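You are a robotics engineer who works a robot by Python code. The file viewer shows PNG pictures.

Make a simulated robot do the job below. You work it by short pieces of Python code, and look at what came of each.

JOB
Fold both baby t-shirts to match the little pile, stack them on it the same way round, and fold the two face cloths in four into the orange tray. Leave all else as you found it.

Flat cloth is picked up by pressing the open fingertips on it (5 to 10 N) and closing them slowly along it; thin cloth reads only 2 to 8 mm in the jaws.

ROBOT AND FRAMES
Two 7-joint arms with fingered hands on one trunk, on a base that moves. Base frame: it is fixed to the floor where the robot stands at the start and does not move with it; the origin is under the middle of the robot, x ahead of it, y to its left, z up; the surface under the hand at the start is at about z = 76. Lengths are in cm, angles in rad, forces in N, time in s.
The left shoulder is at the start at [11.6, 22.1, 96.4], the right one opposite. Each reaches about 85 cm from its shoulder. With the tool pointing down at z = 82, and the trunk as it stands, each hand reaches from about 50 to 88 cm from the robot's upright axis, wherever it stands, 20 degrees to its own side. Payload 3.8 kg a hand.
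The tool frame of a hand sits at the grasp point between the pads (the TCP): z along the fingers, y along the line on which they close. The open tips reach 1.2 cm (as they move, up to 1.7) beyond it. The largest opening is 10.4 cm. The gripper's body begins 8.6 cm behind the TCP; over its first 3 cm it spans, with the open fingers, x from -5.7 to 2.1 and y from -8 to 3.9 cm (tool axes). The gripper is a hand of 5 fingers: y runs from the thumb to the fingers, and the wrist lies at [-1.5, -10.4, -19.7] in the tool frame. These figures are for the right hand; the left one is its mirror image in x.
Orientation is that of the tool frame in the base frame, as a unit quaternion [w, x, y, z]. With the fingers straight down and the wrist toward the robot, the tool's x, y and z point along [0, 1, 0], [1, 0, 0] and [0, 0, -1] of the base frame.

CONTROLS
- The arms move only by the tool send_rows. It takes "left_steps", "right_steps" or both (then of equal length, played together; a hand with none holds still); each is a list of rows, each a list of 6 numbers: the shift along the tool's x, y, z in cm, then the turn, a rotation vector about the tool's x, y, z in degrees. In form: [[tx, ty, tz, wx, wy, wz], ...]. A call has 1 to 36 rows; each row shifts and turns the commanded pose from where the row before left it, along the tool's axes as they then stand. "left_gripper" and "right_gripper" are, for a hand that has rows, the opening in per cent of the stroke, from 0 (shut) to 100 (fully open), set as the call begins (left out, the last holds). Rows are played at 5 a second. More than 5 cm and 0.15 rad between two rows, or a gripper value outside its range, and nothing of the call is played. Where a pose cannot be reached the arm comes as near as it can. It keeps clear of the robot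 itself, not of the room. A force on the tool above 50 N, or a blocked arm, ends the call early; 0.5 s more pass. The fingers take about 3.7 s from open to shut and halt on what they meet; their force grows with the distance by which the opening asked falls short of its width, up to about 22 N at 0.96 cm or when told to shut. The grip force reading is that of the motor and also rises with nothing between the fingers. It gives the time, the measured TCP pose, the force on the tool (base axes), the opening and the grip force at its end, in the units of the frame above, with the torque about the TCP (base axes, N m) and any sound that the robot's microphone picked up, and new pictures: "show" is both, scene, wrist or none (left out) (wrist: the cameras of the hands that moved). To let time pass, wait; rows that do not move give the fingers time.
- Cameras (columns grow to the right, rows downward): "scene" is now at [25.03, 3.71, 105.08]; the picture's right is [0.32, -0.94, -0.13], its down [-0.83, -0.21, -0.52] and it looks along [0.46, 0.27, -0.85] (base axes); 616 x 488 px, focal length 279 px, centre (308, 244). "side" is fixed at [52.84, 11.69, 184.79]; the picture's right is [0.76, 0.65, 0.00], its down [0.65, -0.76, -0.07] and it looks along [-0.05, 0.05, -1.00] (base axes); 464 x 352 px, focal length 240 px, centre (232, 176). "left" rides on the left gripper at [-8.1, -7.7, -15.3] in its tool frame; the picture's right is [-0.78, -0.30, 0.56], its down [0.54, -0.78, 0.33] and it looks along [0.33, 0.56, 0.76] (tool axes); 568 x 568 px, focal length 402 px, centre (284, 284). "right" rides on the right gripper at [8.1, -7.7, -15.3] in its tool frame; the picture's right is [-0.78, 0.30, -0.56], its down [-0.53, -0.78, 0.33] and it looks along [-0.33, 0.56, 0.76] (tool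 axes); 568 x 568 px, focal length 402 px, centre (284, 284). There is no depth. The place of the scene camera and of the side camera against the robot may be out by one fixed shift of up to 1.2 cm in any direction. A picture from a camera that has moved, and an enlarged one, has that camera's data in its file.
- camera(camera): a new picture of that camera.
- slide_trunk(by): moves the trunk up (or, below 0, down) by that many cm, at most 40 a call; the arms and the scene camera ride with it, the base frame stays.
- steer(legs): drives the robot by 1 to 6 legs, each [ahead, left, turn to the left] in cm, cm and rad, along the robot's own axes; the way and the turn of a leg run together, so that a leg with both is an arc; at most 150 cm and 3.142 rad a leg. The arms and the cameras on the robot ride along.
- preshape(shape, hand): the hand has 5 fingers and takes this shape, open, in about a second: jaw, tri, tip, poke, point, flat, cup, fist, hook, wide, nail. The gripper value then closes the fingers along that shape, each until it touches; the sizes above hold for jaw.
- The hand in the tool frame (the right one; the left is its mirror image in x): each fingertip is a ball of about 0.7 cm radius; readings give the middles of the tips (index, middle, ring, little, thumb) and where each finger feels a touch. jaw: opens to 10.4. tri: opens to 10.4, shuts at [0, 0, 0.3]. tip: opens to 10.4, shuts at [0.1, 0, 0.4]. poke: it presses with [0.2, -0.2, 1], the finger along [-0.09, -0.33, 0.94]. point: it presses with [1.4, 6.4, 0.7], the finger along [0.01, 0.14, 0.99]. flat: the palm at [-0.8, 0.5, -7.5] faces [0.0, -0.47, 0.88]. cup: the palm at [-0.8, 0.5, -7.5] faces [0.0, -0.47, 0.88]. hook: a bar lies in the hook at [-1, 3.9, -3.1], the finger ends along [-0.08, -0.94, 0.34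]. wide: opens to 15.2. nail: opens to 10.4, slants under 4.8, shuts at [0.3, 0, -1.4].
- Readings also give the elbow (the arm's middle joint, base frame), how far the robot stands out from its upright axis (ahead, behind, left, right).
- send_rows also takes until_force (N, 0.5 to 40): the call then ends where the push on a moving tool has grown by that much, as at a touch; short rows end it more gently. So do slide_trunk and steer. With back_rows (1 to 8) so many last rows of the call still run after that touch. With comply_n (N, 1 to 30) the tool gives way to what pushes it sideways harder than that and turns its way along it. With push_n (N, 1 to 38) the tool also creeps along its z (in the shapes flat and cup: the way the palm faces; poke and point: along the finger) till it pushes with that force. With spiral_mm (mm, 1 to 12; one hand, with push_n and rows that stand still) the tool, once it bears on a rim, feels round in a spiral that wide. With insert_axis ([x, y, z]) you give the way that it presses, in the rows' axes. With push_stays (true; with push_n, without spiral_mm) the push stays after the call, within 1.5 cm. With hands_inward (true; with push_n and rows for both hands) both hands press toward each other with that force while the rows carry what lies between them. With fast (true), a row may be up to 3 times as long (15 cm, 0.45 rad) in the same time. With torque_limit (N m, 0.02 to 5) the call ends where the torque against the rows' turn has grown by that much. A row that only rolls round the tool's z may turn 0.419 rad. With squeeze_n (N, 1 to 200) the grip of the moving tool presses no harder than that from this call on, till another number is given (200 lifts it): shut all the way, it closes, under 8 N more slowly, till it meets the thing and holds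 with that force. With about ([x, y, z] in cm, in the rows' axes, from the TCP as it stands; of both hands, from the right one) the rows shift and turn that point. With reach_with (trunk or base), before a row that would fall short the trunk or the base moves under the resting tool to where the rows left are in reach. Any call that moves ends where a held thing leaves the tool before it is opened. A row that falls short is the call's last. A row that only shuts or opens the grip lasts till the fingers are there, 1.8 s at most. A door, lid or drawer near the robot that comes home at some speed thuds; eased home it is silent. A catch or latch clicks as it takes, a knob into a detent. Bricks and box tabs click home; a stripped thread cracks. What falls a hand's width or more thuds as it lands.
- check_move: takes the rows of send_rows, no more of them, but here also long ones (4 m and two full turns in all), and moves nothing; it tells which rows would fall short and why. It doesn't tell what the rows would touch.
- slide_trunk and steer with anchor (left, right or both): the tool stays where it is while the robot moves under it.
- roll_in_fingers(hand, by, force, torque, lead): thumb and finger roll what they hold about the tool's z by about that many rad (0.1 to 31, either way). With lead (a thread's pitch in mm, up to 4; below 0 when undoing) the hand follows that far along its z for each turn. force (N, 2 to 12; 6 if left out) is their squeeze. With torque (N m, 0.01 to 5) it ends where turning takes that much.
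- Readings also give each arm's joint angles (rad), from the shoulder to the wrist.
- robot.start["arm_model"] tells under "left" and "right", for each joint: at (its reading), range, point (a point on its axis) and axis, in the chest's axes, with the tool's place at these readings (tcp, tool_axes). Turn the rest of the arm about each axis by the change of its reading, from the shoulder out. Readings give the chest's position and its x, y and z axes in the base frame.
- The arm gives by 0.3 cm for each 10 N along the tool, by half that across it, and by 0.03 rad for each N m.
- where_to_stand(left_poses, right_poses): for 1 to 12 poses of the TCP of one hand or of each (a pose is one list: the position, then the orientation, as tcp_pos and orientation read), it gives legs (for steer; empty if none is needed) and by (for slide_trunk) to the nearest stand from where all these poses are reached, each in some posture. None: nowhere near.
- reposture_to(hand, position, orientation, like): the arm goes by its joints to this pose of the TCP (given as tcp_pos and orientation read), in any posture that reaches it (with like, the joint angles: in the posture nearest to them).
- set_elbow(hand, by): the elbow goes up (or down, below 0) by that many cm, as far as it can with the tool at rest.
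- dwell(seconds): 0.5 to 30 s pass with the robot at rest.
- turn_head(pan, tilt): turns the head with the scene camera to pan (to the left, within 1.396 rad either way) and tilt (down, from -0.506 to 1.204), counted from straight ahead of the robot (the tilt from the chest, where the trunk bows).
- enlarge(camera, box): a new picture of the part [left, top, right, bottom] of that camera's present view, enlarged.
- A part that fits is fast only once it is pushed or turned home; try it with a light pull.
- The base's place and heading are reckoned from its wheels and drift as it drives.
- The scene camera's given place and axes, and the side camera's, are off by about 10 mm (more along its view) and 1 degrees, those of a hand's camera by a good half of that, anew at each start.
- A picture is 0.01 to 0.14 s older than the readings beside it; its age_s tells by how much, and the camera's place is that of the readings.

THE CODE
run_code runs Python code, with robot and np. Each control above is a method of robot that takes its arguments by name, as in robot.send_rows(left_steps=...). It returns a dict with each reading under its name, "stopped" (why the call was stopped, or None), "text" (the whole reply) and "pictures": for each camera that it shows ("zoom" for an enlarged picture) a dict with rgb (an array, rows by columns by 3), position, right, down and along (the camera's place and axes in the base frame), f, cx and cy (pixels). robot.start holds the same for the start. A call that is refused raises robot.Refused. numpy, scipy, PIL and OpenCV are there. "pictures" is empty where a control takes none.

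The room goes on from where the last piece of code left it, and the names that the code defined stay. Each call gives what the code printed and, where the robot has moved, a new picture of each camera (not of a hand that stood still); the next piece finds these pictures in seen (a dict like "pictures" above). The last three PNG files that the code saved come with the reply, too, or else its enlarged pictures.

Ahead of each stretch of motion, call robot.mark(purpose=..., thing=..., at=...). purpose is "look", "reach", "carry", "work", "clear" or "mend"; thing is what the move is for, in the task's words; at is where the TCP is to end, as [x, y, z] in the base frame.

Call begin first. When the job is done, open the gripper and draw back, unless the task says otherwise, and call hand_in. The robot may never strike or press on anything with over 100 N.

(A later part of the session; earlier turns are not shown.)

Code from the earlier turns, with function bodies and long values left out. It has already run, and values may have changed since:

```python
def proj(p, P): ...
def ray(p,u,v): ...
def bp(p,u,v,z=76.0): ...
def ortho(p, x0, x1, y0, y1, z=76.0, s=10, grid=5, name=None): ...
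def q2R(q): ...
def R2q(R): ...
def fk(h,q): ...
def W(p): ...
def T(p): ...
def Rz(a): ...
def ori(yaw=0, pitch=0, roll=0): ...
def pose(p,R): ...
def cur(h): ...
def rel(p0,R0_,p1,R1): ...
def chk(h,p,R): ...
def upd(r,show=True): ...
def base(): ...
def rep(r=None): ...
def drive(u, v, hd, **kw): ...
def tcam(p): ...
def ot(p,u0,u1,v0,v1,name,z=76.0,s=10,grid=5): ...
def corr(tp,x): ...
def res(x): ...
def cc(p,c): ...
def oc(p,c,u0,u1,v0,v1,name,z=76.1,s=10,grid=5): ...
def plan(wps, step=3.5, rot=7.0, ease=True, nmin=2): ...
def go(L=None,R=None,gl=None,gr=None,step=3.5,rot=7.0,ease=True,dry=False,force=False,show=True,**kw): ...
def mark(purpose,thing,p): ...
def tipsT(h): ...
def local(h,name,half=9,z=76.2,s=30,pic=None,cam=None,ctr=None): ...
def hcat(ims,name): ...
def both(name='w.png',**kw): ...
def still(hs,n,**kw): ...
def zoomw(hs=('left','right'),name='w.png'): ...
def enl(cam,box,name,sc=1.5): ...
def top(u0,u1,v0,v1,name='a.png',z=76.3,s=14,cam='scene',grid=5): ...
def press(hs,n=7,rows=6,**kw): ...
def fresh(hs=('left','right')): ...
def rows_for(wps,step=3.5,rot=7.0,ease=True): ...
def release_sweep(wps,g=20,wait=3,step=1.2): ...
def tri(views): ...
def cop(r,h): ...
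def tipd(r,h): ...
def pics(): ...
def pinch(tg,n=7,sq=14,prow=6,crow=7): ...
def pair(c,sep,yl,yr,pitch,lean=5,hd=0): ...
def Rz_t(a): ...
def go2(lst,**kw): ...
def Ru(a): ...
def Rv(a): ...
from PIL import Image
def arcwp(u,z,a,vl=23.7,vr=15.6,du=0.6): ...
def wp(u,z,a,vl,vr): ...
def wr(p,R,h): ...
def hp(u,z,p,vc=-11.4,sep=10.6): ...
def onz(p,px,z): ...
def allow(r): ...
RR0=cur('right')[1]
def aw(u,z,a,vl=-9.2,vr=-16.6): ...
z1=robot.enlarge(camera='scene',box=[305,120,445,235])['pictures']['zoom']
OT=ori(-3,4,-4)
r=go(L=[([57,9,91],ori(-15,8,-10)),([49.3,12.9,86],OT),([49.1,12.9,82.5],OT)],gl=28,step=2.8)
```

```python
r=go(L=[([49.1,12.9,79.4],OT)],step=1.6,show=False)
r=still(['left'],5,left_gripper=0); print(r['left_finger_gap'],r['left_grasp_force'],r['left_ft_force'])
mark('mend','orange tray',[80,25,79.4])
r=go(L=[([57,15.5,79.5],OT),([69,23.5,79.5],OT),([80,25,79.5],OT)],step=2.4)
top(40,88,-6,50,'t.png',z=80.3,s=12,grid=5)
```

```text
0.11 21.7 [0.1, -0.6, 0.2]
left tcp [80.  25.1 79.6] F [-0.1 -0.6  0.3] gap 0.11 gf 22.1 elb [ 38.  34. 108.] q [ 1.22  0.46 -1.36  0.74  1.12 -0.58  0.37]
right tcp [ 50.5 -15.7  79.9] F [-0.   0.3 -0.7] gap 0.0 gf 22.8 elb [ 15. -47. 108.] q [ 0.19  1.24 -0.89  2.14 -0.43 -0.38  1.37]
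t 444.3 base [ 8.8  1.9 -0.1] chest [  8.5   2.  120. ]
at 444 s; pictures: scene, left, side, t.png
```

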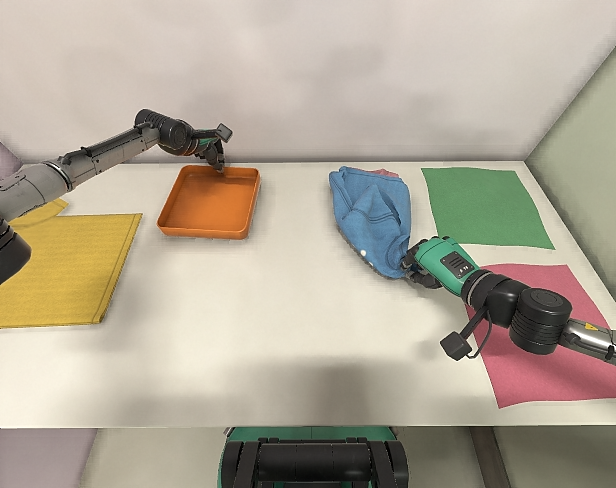

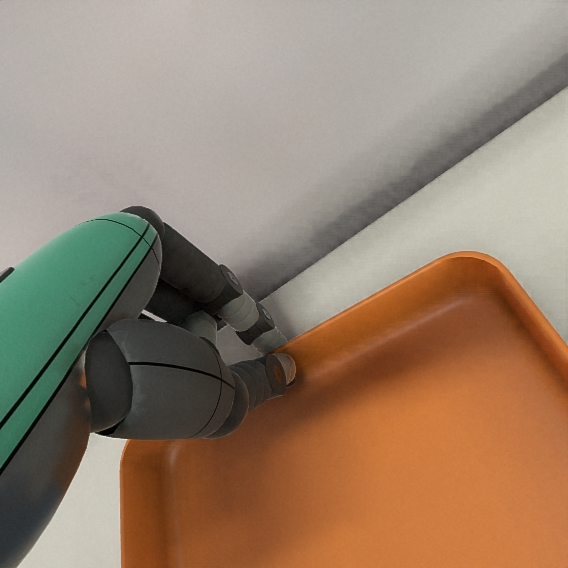

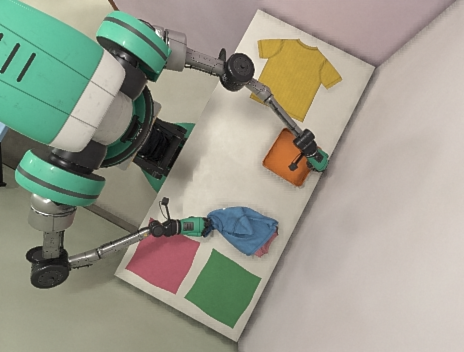

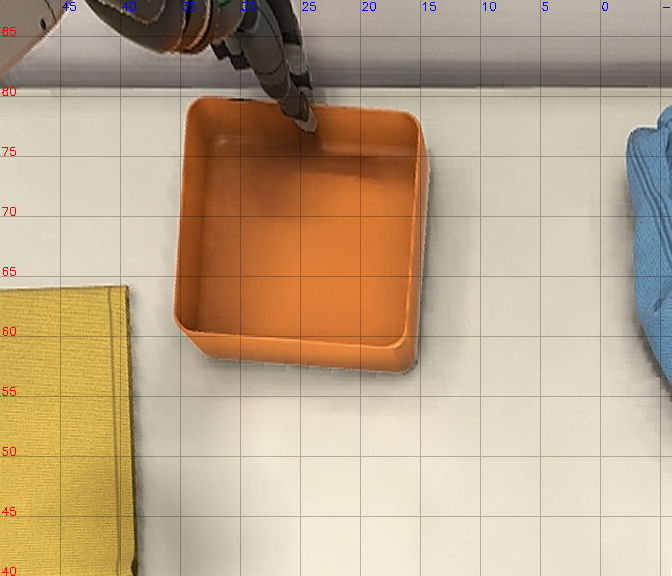

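```python
mark('mend','blue t-shirt',[33,-9,79])
r=release_sweep({'left':[([79.5,25,83.5],OT),([72,18,90],ori(-15,8,-8)),([61,2,90],ori(-25,6,-10))]},g=26,wait=3,step=3.2)
r=drive(1.0,8.0,0)
r=go(R=[([36,-9.5,80],ori(32,18,10))],step=1.6)
fresh(); Image.fromarray(np.hstack([seen['left']['rgb'],seen['right']['rgb']])).save('raw.png')
top(25,85,-32,18,'t.png',z=77.5,s=14,grid=5)
```

```text
left tcp [60.9  1.9 90. ] F [-0.1 -0.7  0.2] gap 2.63 gf 0.0 elb [ 35.  40. 110.] q [ 1.24  0.67 -1.41  1.82  0.78 -0.89  0.9 ]
right tcp [ 50.5 -15.8  79.9] F [ 0.3  0.2 -0.5] gap 0.0 gf 22.2 elb [ 15. -47. 108.] q [ 0.19  1.24 -0.89  2.14 -0.43 -0.38  1.37]
t 449.0 base [ 8.8  1.9 -0.1] chest [  8.5   2.  120. ]
left tcp [53.3  7.9 89.9] F [ 0.1 -0.4  0.2] gap 2.63 gf 0.0 elb [ 27.  46. 110.] q [ 1.24  0.68 -1.41  1.82  0.79 -0.88  0.9 ]
right tcp [42.8 -9.9 79.9] F [-0.2  0.3 -0.7] gap 0.0 gf 22.3 elb [  8. -41. 108.] q [ 0.19  1.24 -0.89  2.14 -0.43 -0.38  1.37]
t 450.9 base [1. 8. 0.] chest [  0.9   7.9 120. ]
left tcp [53.3  7.9 89.9] F [ 0.  -0.4  0.3] gap 2.63 gf 0.0 elb [ 27.  46. 110.] q [ 1.24  0.68 -1.41  1.82  0.79 -0.88  0.9 ]
right tcp [36.  -9.4 80. ] F [ 0.3  0.3 -0.6] gap 0.0 gf 21.6 elb [  7. -43. 113.] q [ 0.15  1.42 -0.91  2.22 -0.27 -0.19  1.43]
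t 452.4 base [1. 8. 0.] chest [  0.8   7.9 120. ]
at 453 s; pictures: scene, right, left, side, raw.png, t.png
```

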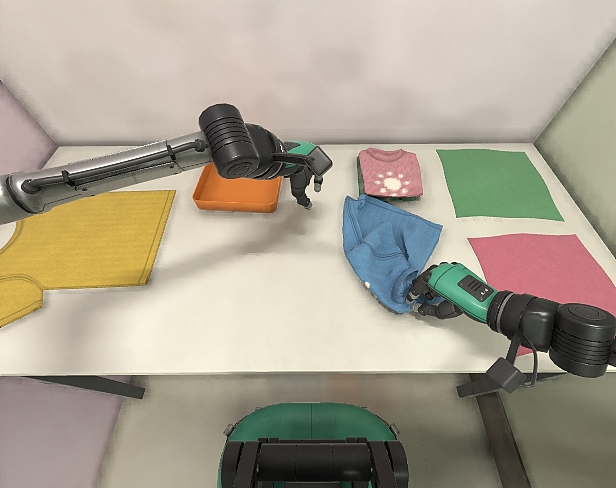

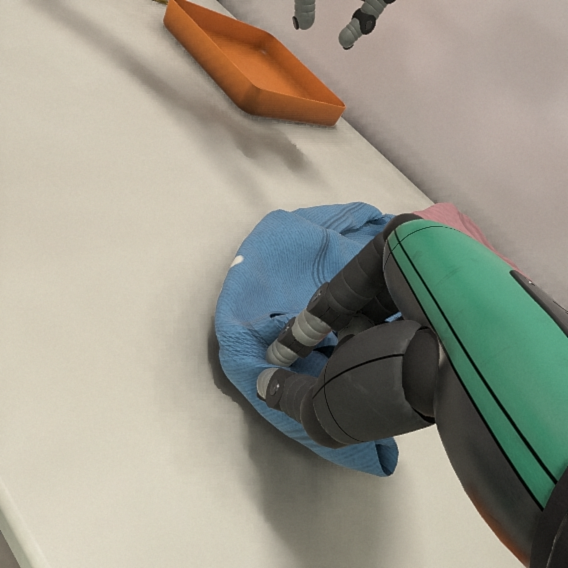

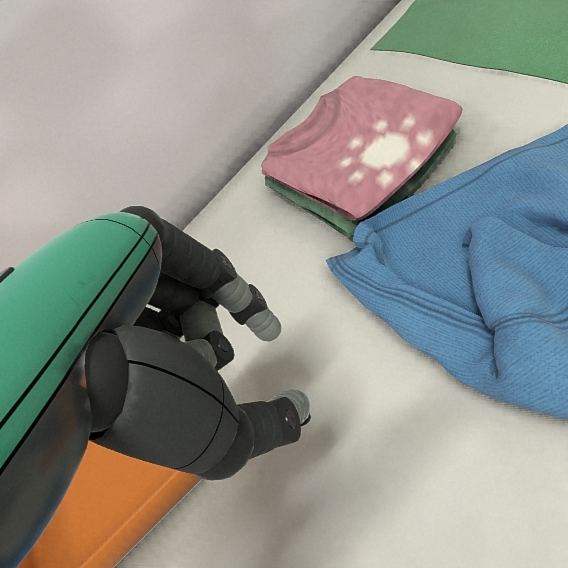

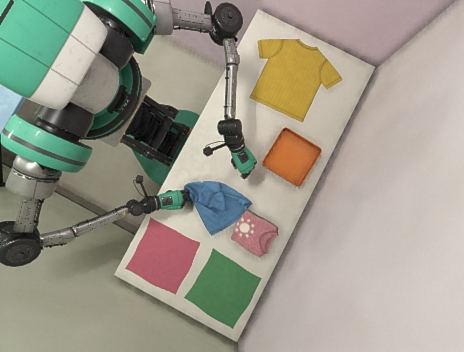

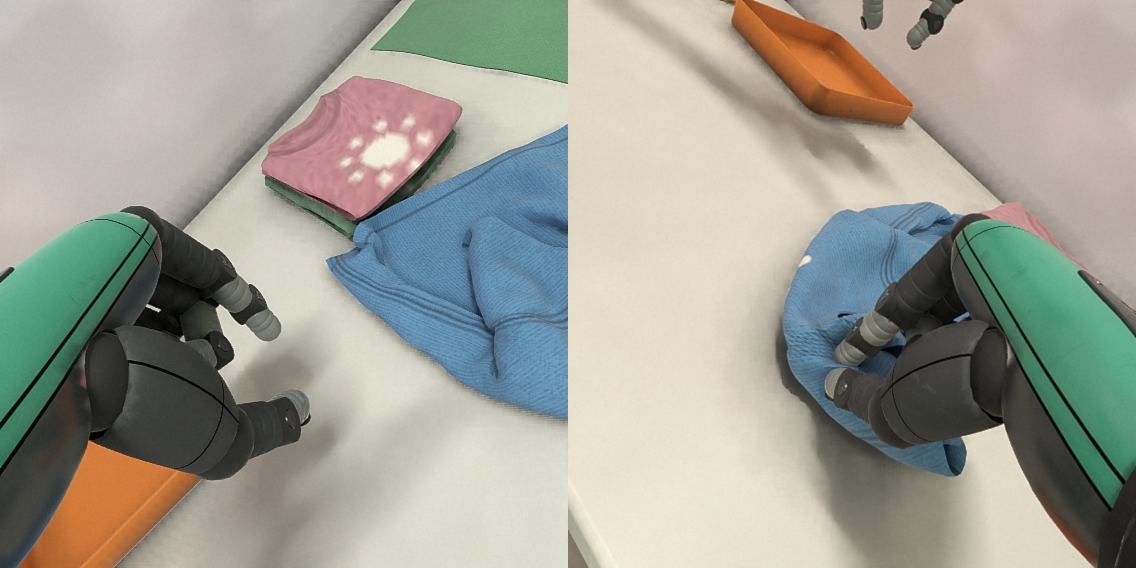

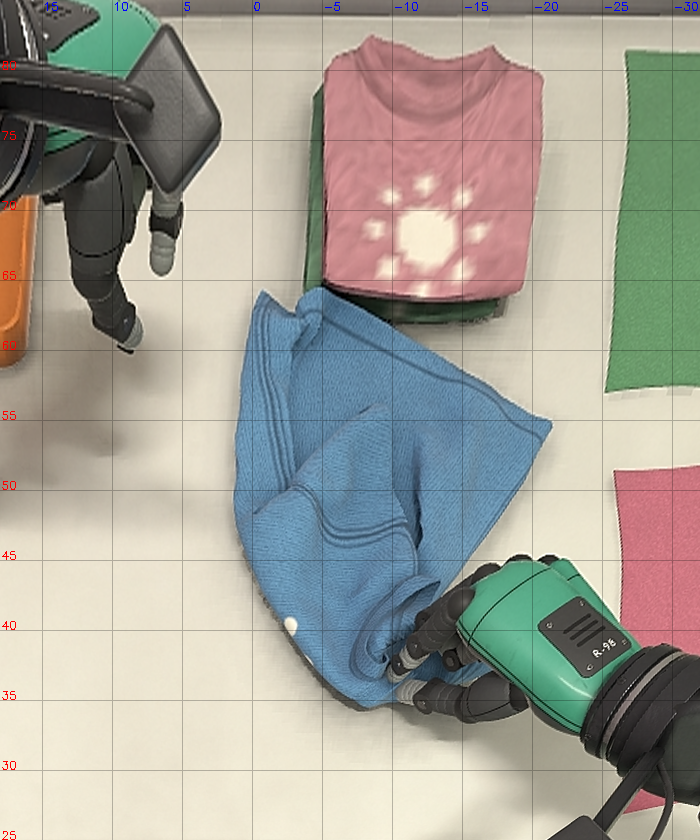

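```python
r=release_sweep({'right':[([35,-10,81.5],ori(32,16,10)),([36,-16,88],ori(38,6,8))],'left':[([53,3,88],ori(-30,3,-8)),([52.6,-3,87],ori(-35,0,-6))]},g=26,wait=3,step=1.8)
fresh(); Image.fromarray(np.hstack([seen['left']['rgb'],seen['right']['rgb']])).save('raw.png')
top(26,68,-28,8,'t.png',z=77.3,s=20,grid=2)
top(26,68,-28,8,'t2.png',z=77.3,s=20,grid=2,cam='side')
```

```text
left tcp [52.7 -2.9 87. ] F [ 0.  -0.3  0.5] gap 2.63 gf 0.0 elb [ 32.  35. 109.] q [ 1.29  0.29 -1.48  1.49  0.88 -0.95  0.74]
right tcp [ 36. -16.  88.] F [ 0.1  0.3 -0.6] gap 2.86 gf 0.0 elb [  6. -43. 123.] q [ 0.35  1.76 -0.82  2.33  1.54 -0.3  -0.1 ]
t 456.2 base [1. 8. 0.] chest [  0.8   7.9 119.9]
at 456 s; pictures: scene, right, left, side, raw.png, t.png, t2.png
```

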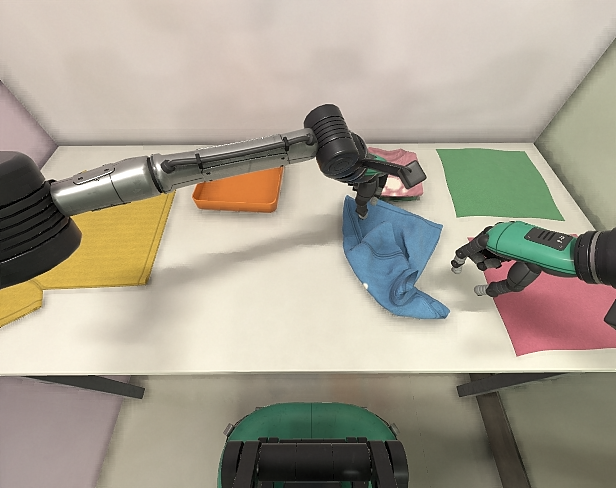

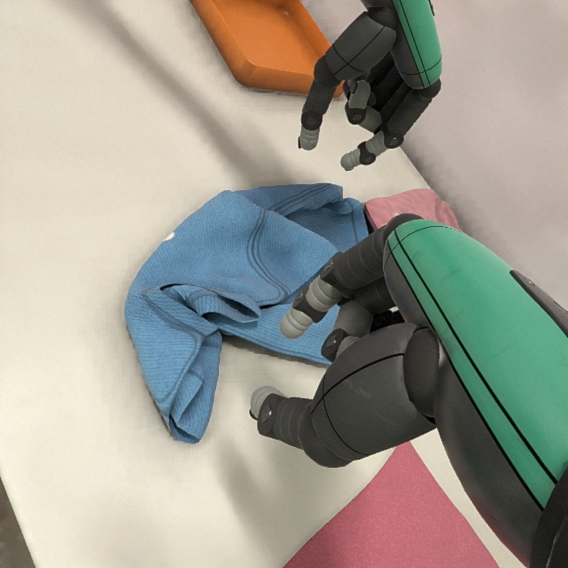

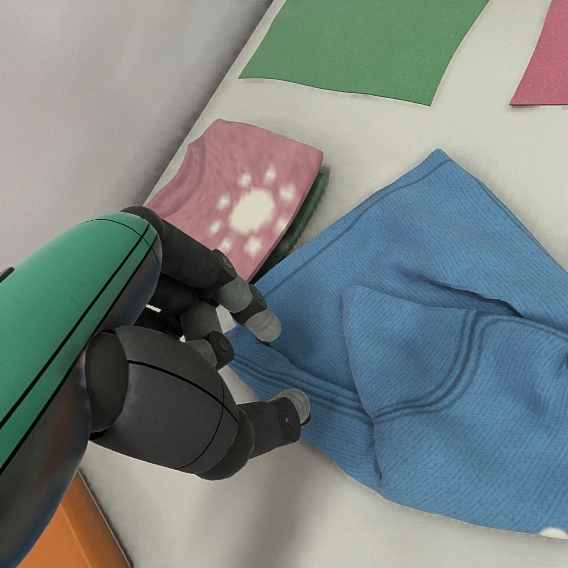

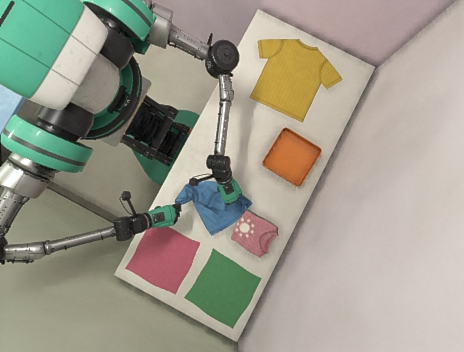

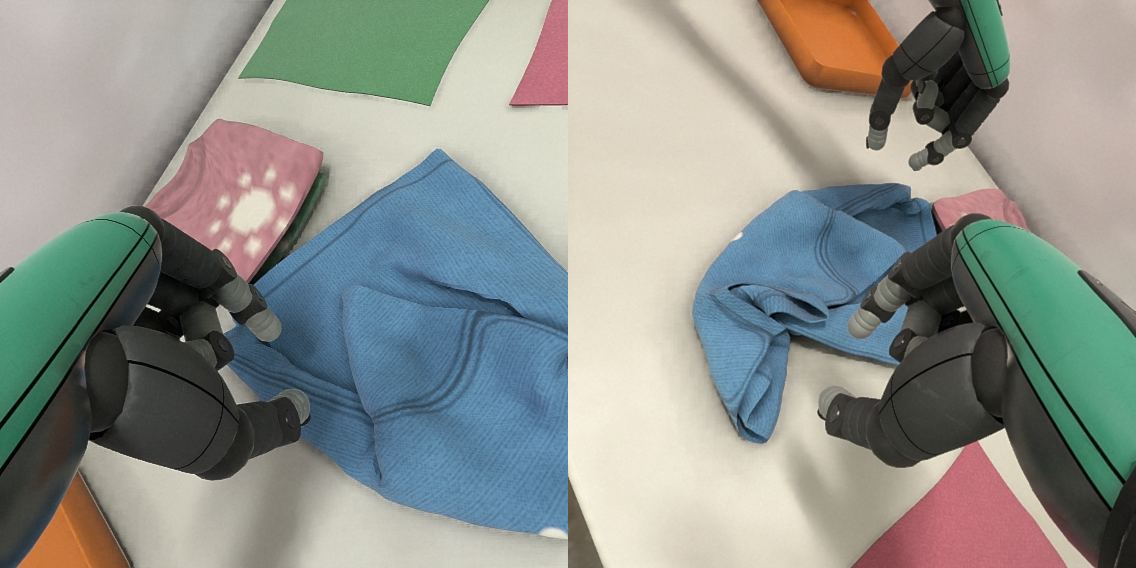

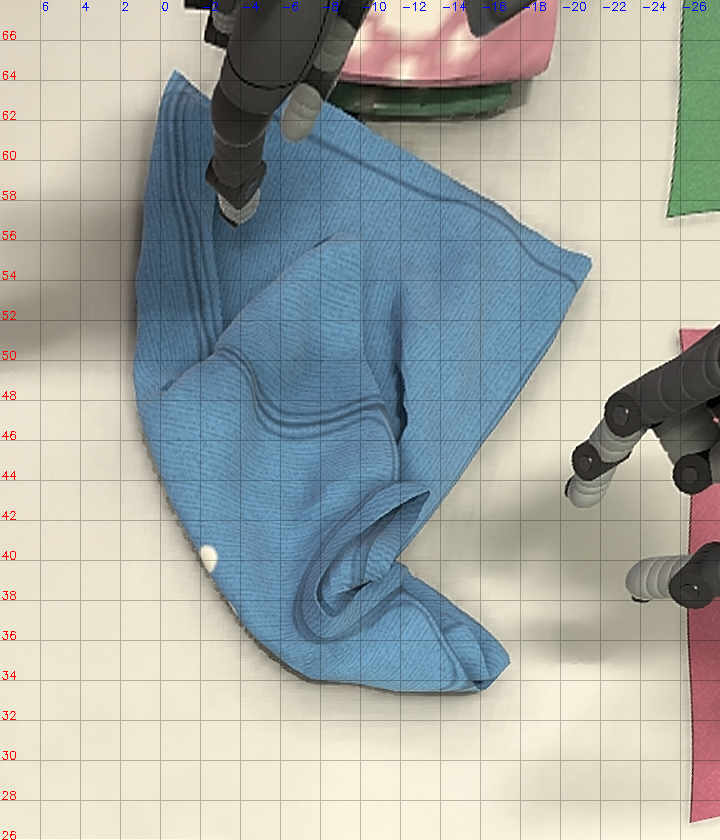

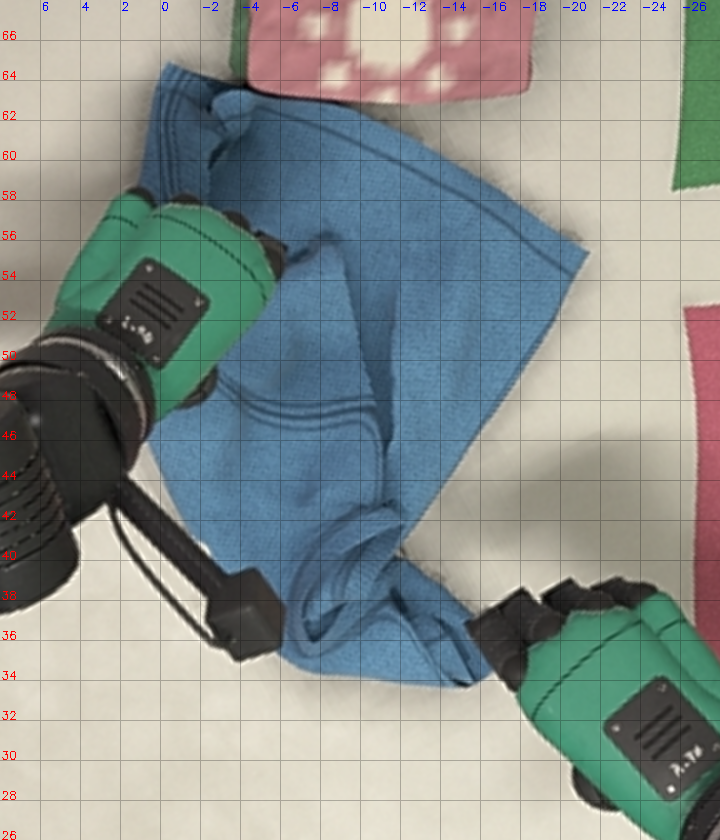

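```python
a=robot.enlarge(camera='right',box=[100,260,290,450])['pictures']['zoom']
b=robot.enlarge(camera='scene',box=[370,260,460,330])['pictures']['zoom']
hcat([Image.fromarray(a['rgb']),Image.fromarray(b['rgb']).resize((717,568))],'e.png')
Rc=cc(seen['right'],'right'); Lc=cc(seen['left'],'left'); Sc=cc(robot.camera(camera='scene')['pictures']['scene'],'scene')
print('sleeve tip L',tri([(Lc,(350,287)),(Sc,(383,222))]).round(1))
print('roll end',tri([(Rc,(185,440)),(Sc,(445,317))]).round(1))
```

```text
sleeve tip L [57.6 -9.4 75. ]
roll end [ 34.  -16.7  76.5]
at 456 s; pictures: e.png
```

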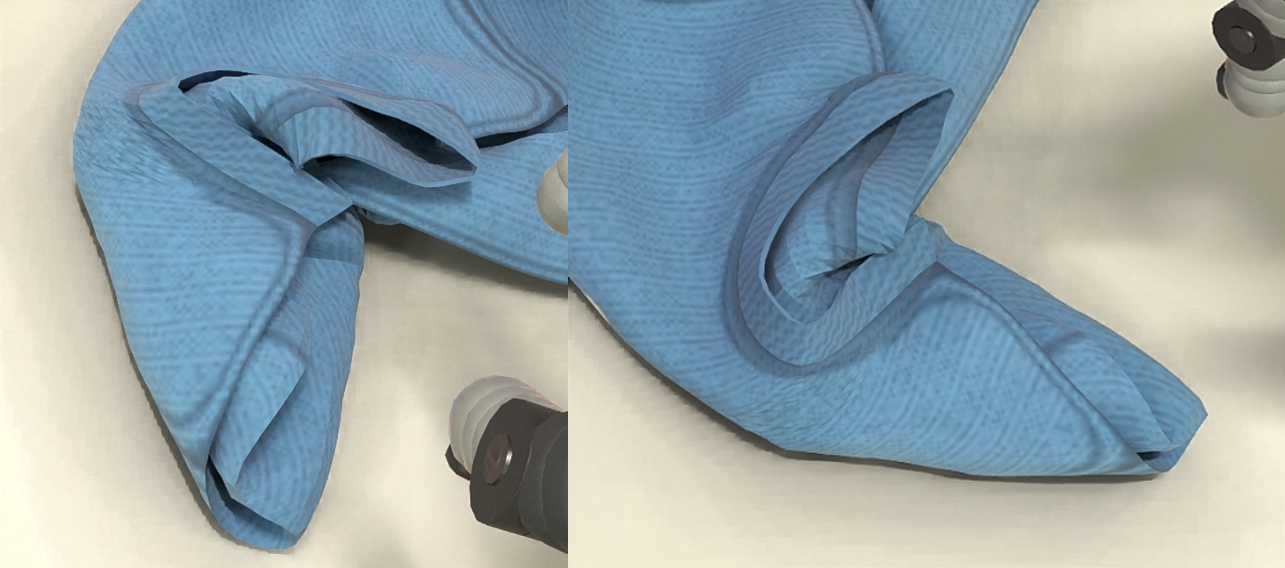

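```python
def pinch1(h,p,o=None,n=7,g=26,pre=None,prow=6,crow=8,step=1.8):
    K='L' if h=='left' else 'R'
    r=go(**{K:(pre or [])+[(p,o)],('gl' if h=='left' else 'gr'):g},step=step,show=False)
    if r is None: return None
    a=allow(r)
    r=press([h],n,prow)
    for _ in range(2):
        if r[h+'_ft_force'][2]<n*0.6: r=press([h],n,3)
    print(h,'pressed',cur(h)[0].round(1),[float(x) for x in cop(r,h)],r[h+'_finger_gap'],a)
    r=still([h],crow,push_n=n,**{h+'_gripper':0})
    print(h,'shut d',tipd(r,h),'gap',r[h+'_finger_gap'],'gf',r[h+'_grasp_force'],cur(h)[0].round(1),r['t'])
    return r
def tipzoom(hs,name='e.png'):
    ims=[Image.fromarray(robot.enlarge(camera=h,box=[190,270,370,450])['pictures']['zoom']['rgb']) for h in hs]
    hcat(ims,name) if len(ims)>1 else ims[0].save(name)
mark('mend','blue t-shirt',[51.4,-7.4,77.8])
o=ori(-22,0,-4)
r=pinch1('left',[51.4,-7.4,78.5],o,pre=[([51.5,-7.2,82.5],o)])
tipzoom(['left'])
```

```text
left pressed [51.4 -7.5 77.7] [1.1, 0.7, 6.1] 2.7 ['left : [0.698, -1.047]']
left shut d [1.25 6.39] gap 0.0 gf 21.6 [51.4 -7.6 77.7] 463.9
at 464 s; pictures: scene, left, side, e.png
```

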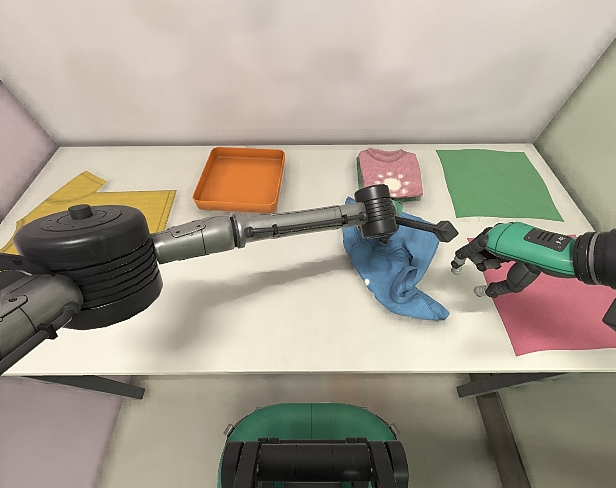

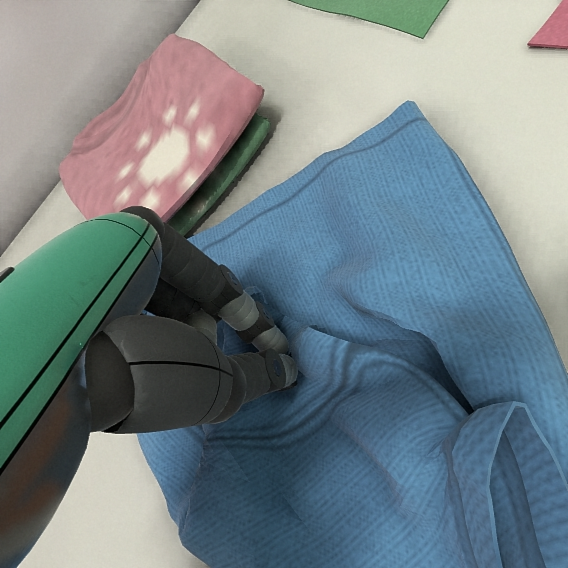

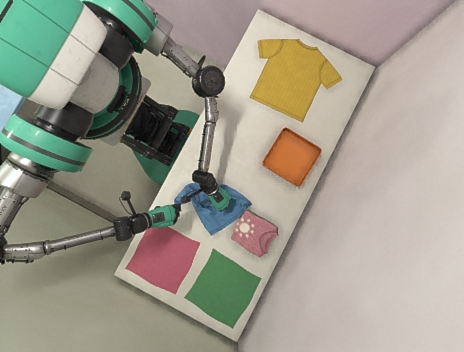

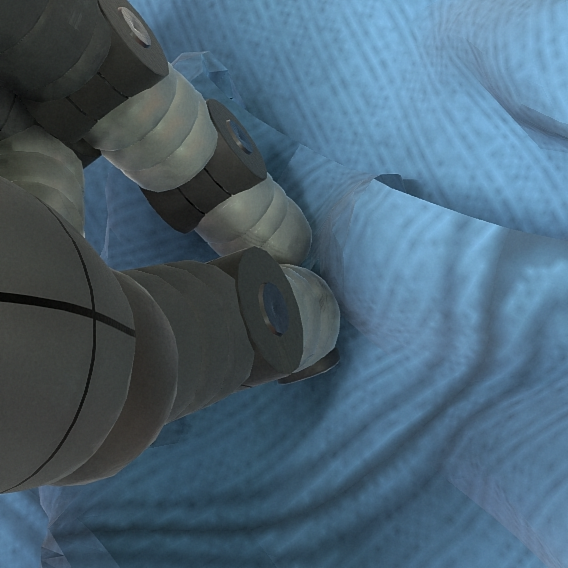

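```python
fresh(); Rc=cc(seen['right'],'right'); uv=proj(Rc,np.array([cur('left')[0]]))[0]; print(uv, r['left_fingertips'])
a=robot.enlarge(camera='right',box=[int(uv[0]-50),int(uv[1]-60),int(uv[0]+50),int(uv[1]+40)])['pictures']['zoom']; Image.fromarray(a['rgb']).save('e.png')
```

```text
[305.01688438 255.95041507] [[-0.06, 1.0, 0.37], [0.86, -0.18, -5.92], [2.53, -0.37, -6.61], [3.62, -0.62, -7.13], [-0.04, -0.25, 0.41]]
at 464 s; pictures: e.png
```

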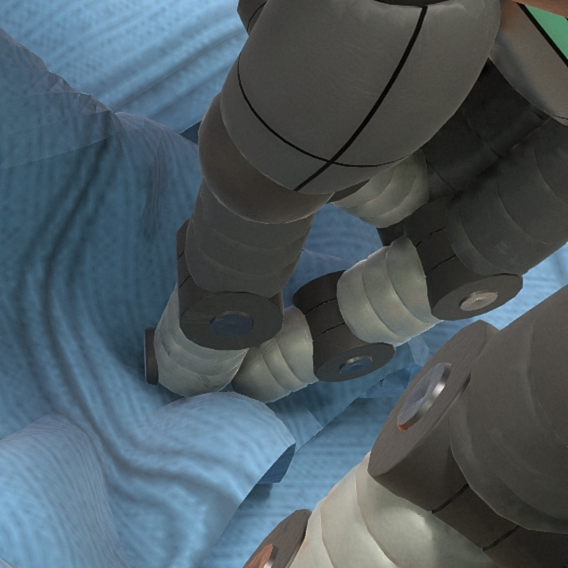

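```python
RL0=cur('left')[1]
r=go(L=[([51,-7,81],RL0),([49,-4,85.5],Ru(-8)@Rv(-4)@RL0),([46,0.5,87.5],Ru(-15)@Rv(-8)@RL0)],step=1.4)
fresh(); Image.fromarray(np.hstack([seen['left']['rgb'],seen['right']['rgb']])).save('raw.png')
if r: print(tipd(r,'left'))
```

```text
left tcp [46.   0.5 87.2] F [ 0.1 -0.3  0.5] gap 0.0 gf 22.1 elb [ 26.  43. 105.] q [ 1.05  0.57 -1.47  1.99  0.27 -0.96  1.35]
right tcp [ 36. -16.  88.] F [ 0.1  0.1 -0.6] gap 2.86 gf 0.1 elb [  6. -43. 123.] q [ 0.35  1.75 -0.82  2.32  1.54 -0.3  -0.1 ]
t 467.1 base [1. 8. 0.] chest [  0.8   7.9 120.1]
[1.25 6.39]
at 467 s; pictures: scene, left, side, raw.png
```

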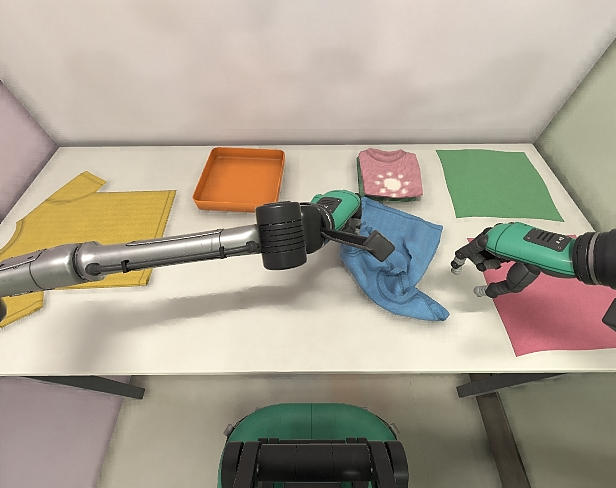

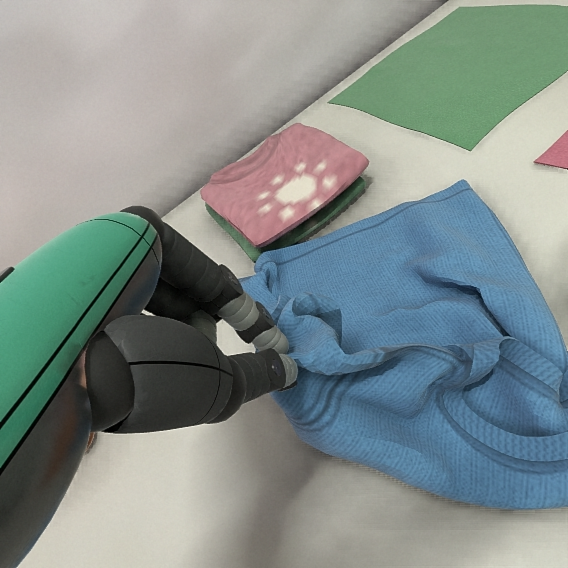

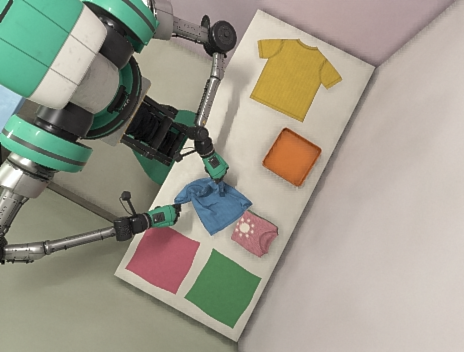

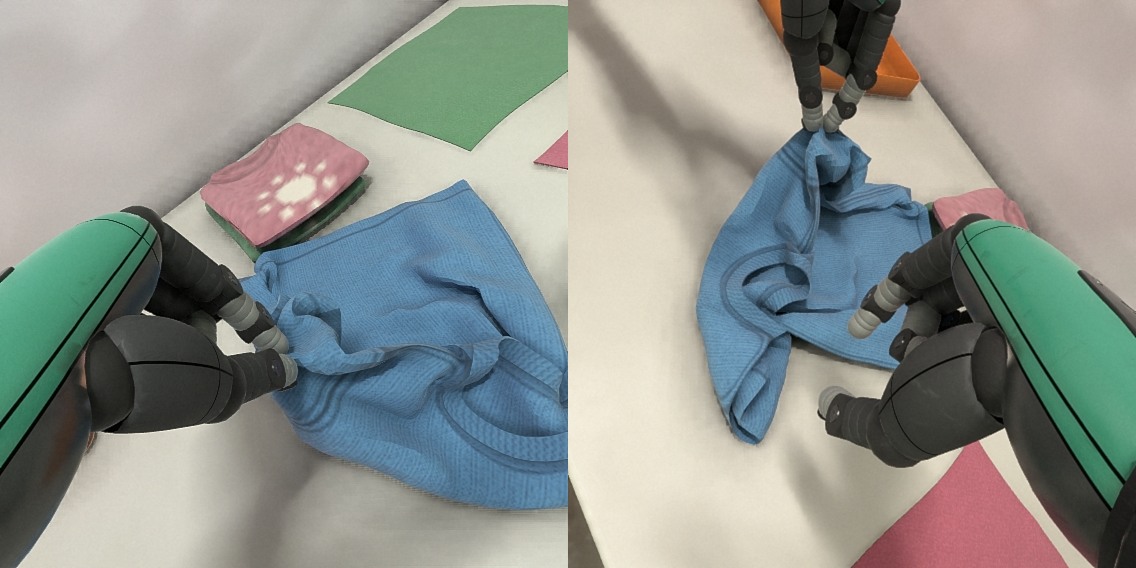

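```python
o=ori(58,0,5)
r=pinch1('right',[35.9,-12.0,78.6],o,pre=[([35.9,-12.4,82.5],o)],g=24)
tipzoom(['right'])
```

```text
right pressed [ 35.8 -11.9  77.6] [0.7, -0.8, 7.9] 2.41 ['right : [2.094, -3.142]']
right shut d [1.54 6.4 ] gap 0.0 gf 21.9 [ 35.8 -11.9  77.7] 478.7
at 479 s; pictures: scene, right, side, e.png
```

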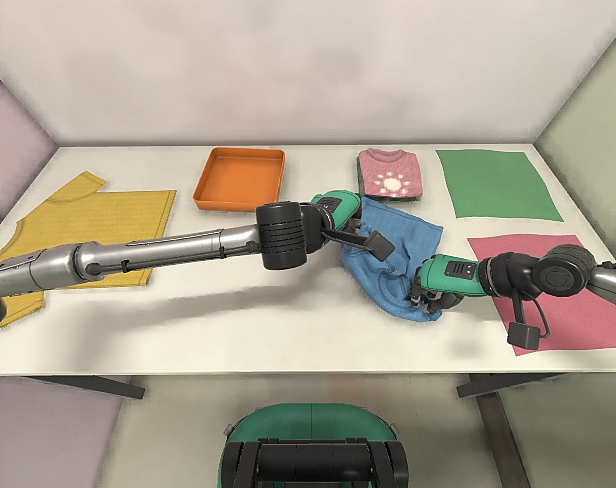

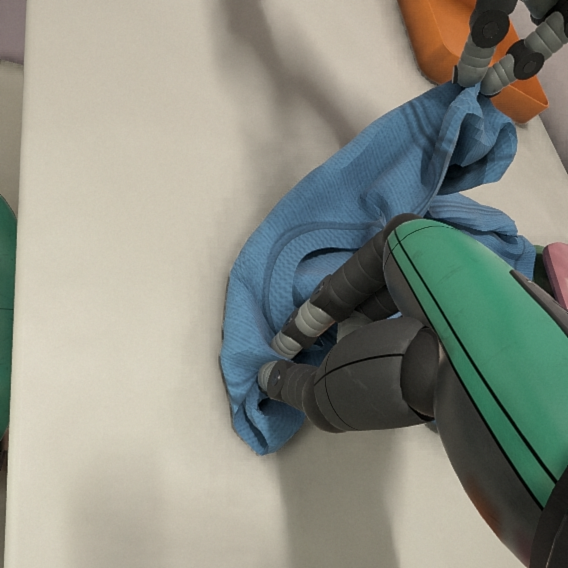

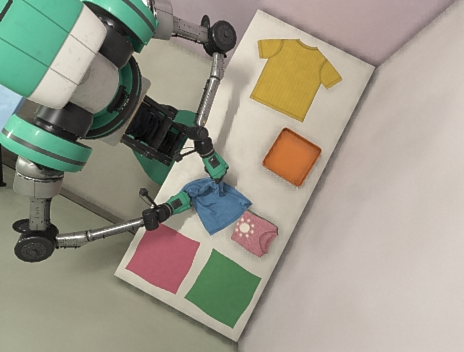

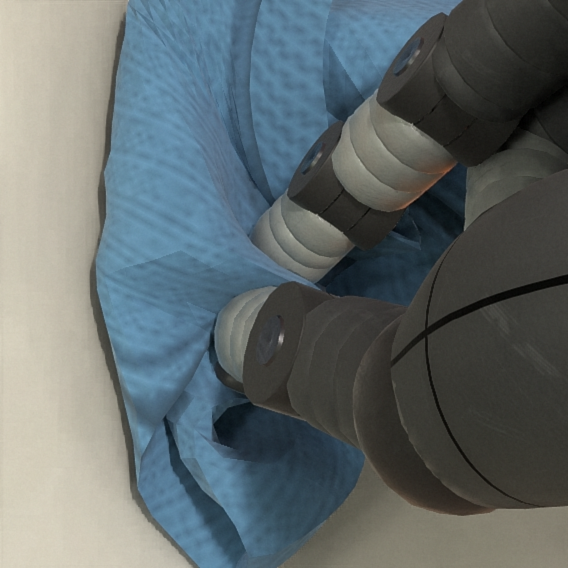

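```python
OL=ori(-30,12,-10); OR=ori(42,12,8)
r=go(L=[([45,3,91],ori(-26,10,-14)),([45,6.5,98],OL),([51,7.7,107],ori(-30,18,-10))],R=[([38,-12,85],ori(52,4,6)),([43,-11.3,99],OR),([51,-10.7,110.5],ori(40,18,8))],step=2.0)
fresh(); Image.fromarray(np.hstack([seen['left']['rgb'],seen['right']['rgb']])).save('raw.png')
z1=robot.enlarge(camera='scene',box=[260,40,520,260])['pictures']['zoom']; Image.fromarray(z1['rgb']).save('e.png')
```

```text
left tcp [ 51.    7.6 106.9] F [-1.3 -1.6  1.2] gap 0.0 gf 22.4 elb [ 27.  49. 117.] q [ 1.48  0.82 -1.31  2.08  0.96 -0.93  0.89]
right tcp [ 51.  -10.8 110.3] F [-0.1  0.6 -0.8] gap 0.0 gf 22.7 elb [ 16. -40. 112.] q [ 0.88  1.14 -0.48  2.    1.6  -1.05 -0.03]
t 487.3 base [1. 8. 0.] chest [  0.8   7.9 120. ]
at 488 s; pictures: scene, right, left, side, raw.png, e.png
```

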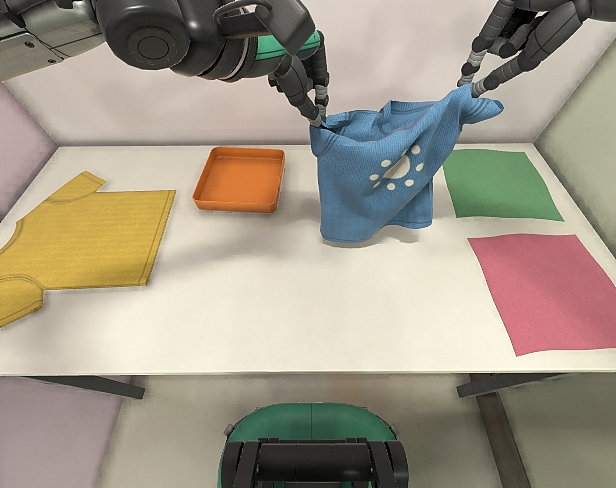

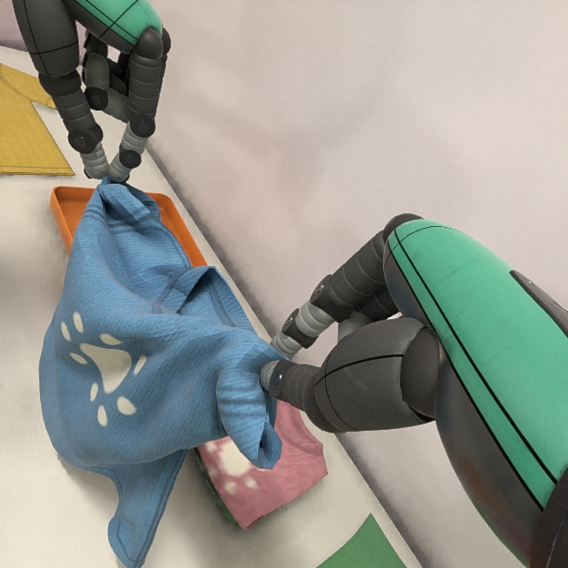

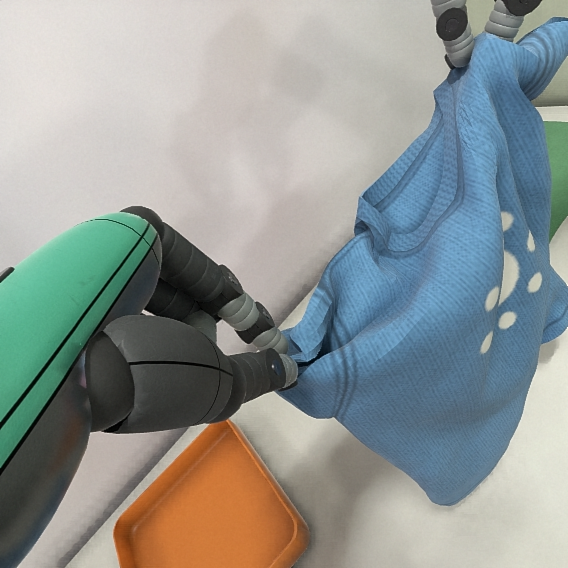

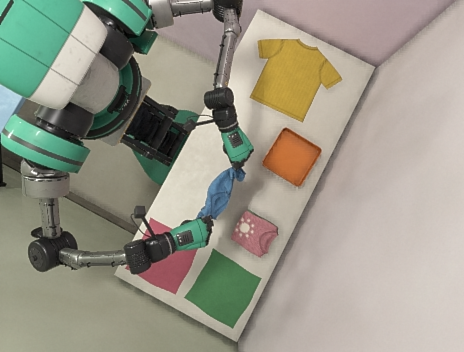

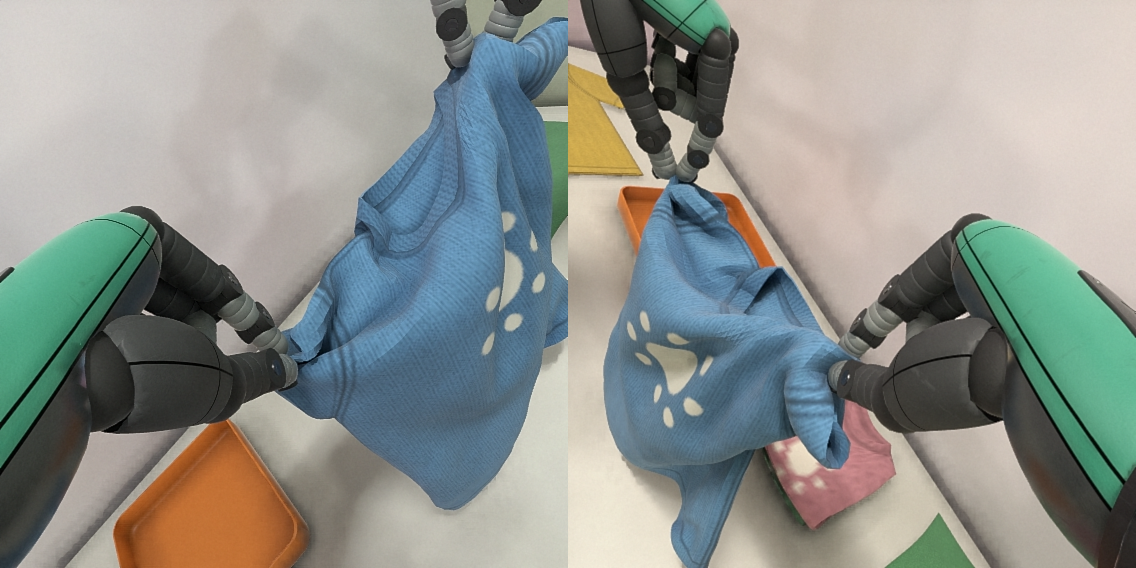

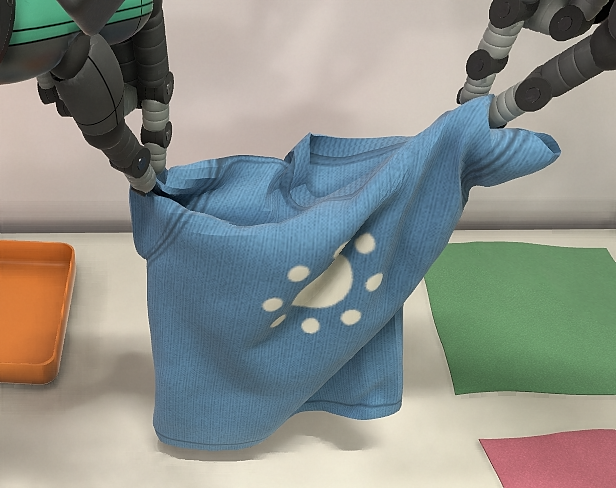

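```python
Lc=cc(seen['left'],'left'); Rc=cc(seen['right'],'right'); Sc=cc(z1,'scene')
print('sun',tri([(Rc,(110,365)),(Sc,(327,283))]).round(1))
print('left neck',tri([(Lc,(360,198)),(Rc,(213,267)),(Sc,(310,134))]).round(1))
print('hem right',tri([(Rc,(135,565)),(Sc,(398,414))]).round(1))
print('hem left',tri([(Lc,(447,505)),(Sc,(160,445))]).round(1))
top(35,70,-22,18,'t.png',z=90,s=18,grid=2,cam='side')
```

```text
sun [ 47.7  -4.2 100.5]
left neck [ 53.8  -2.4 106.9]
hem right [ 49.6 -14.7  84.5]
hem left [51.7  5.5 76.4]
at 492 s; pictures: t.png
```

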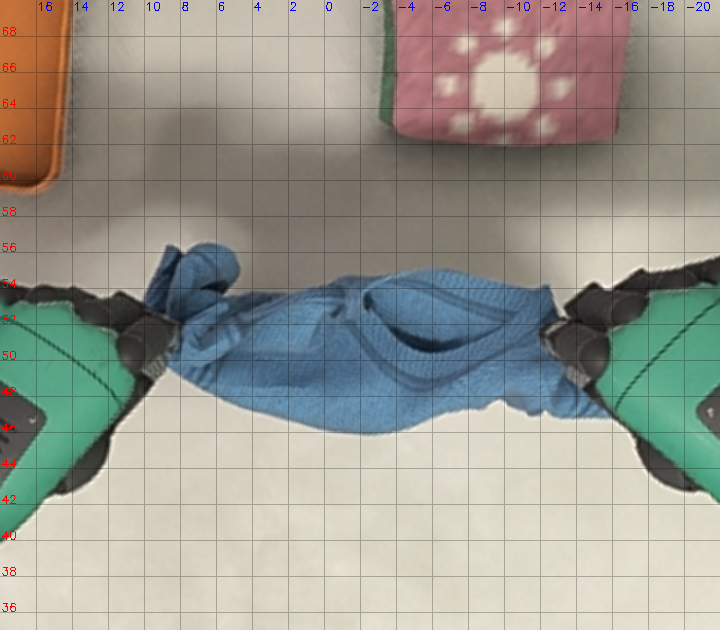

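```python
def lw(u,z,p,dz=0,du=0): return ([u+du,8.6,z+dz],ori(-30,p,-10)),([u,-10.6,z],ori(40,p,8))
w=[lw(57,108.5,20),lw(59.5,106,20,0.5),lw(56,101.5,18,0.5),lw(46,93,15,0,1),lw(36,84.5,12,0,2),lw(30,79.8,12,0,2.5)]
r=go2(w,step=2.0)
fresh(); Image.fromarray(np.hstack([seen['left']['rgb'],seen['right']['rgb']])).save('raw.png')
top(22,68,-30,22,'t.png',z=77,s=16,grid=2)
top(22,68,-30,22,'t2.png',z=77,s=16,grid=2,cam='side')
```

```text
left tcp [32.5  8.6 79.7] F [-0.4 -0.4  0.4] gap 0.0 gf 22.0 elb [ 17.  51. 104.] q [ 0.73  0.92 -1.56  2.29 -0.1  -0.86  1.31]
right tcp [ 29.9 -10.4  79.9] F [ 0.3  0.2 -0.5] gap 0.0 gf 22.5 elb [  6. -43. 117.] q [-0.04  1.57 -0.81  2.34 -0.1  -0.17  1.21]
t 497.7 base [1. 8. 0.] chest [  0.8   7.9 120.1]
at 498 s; pictures: scene, right, left, side, raw.png, t.png, t2.png
```

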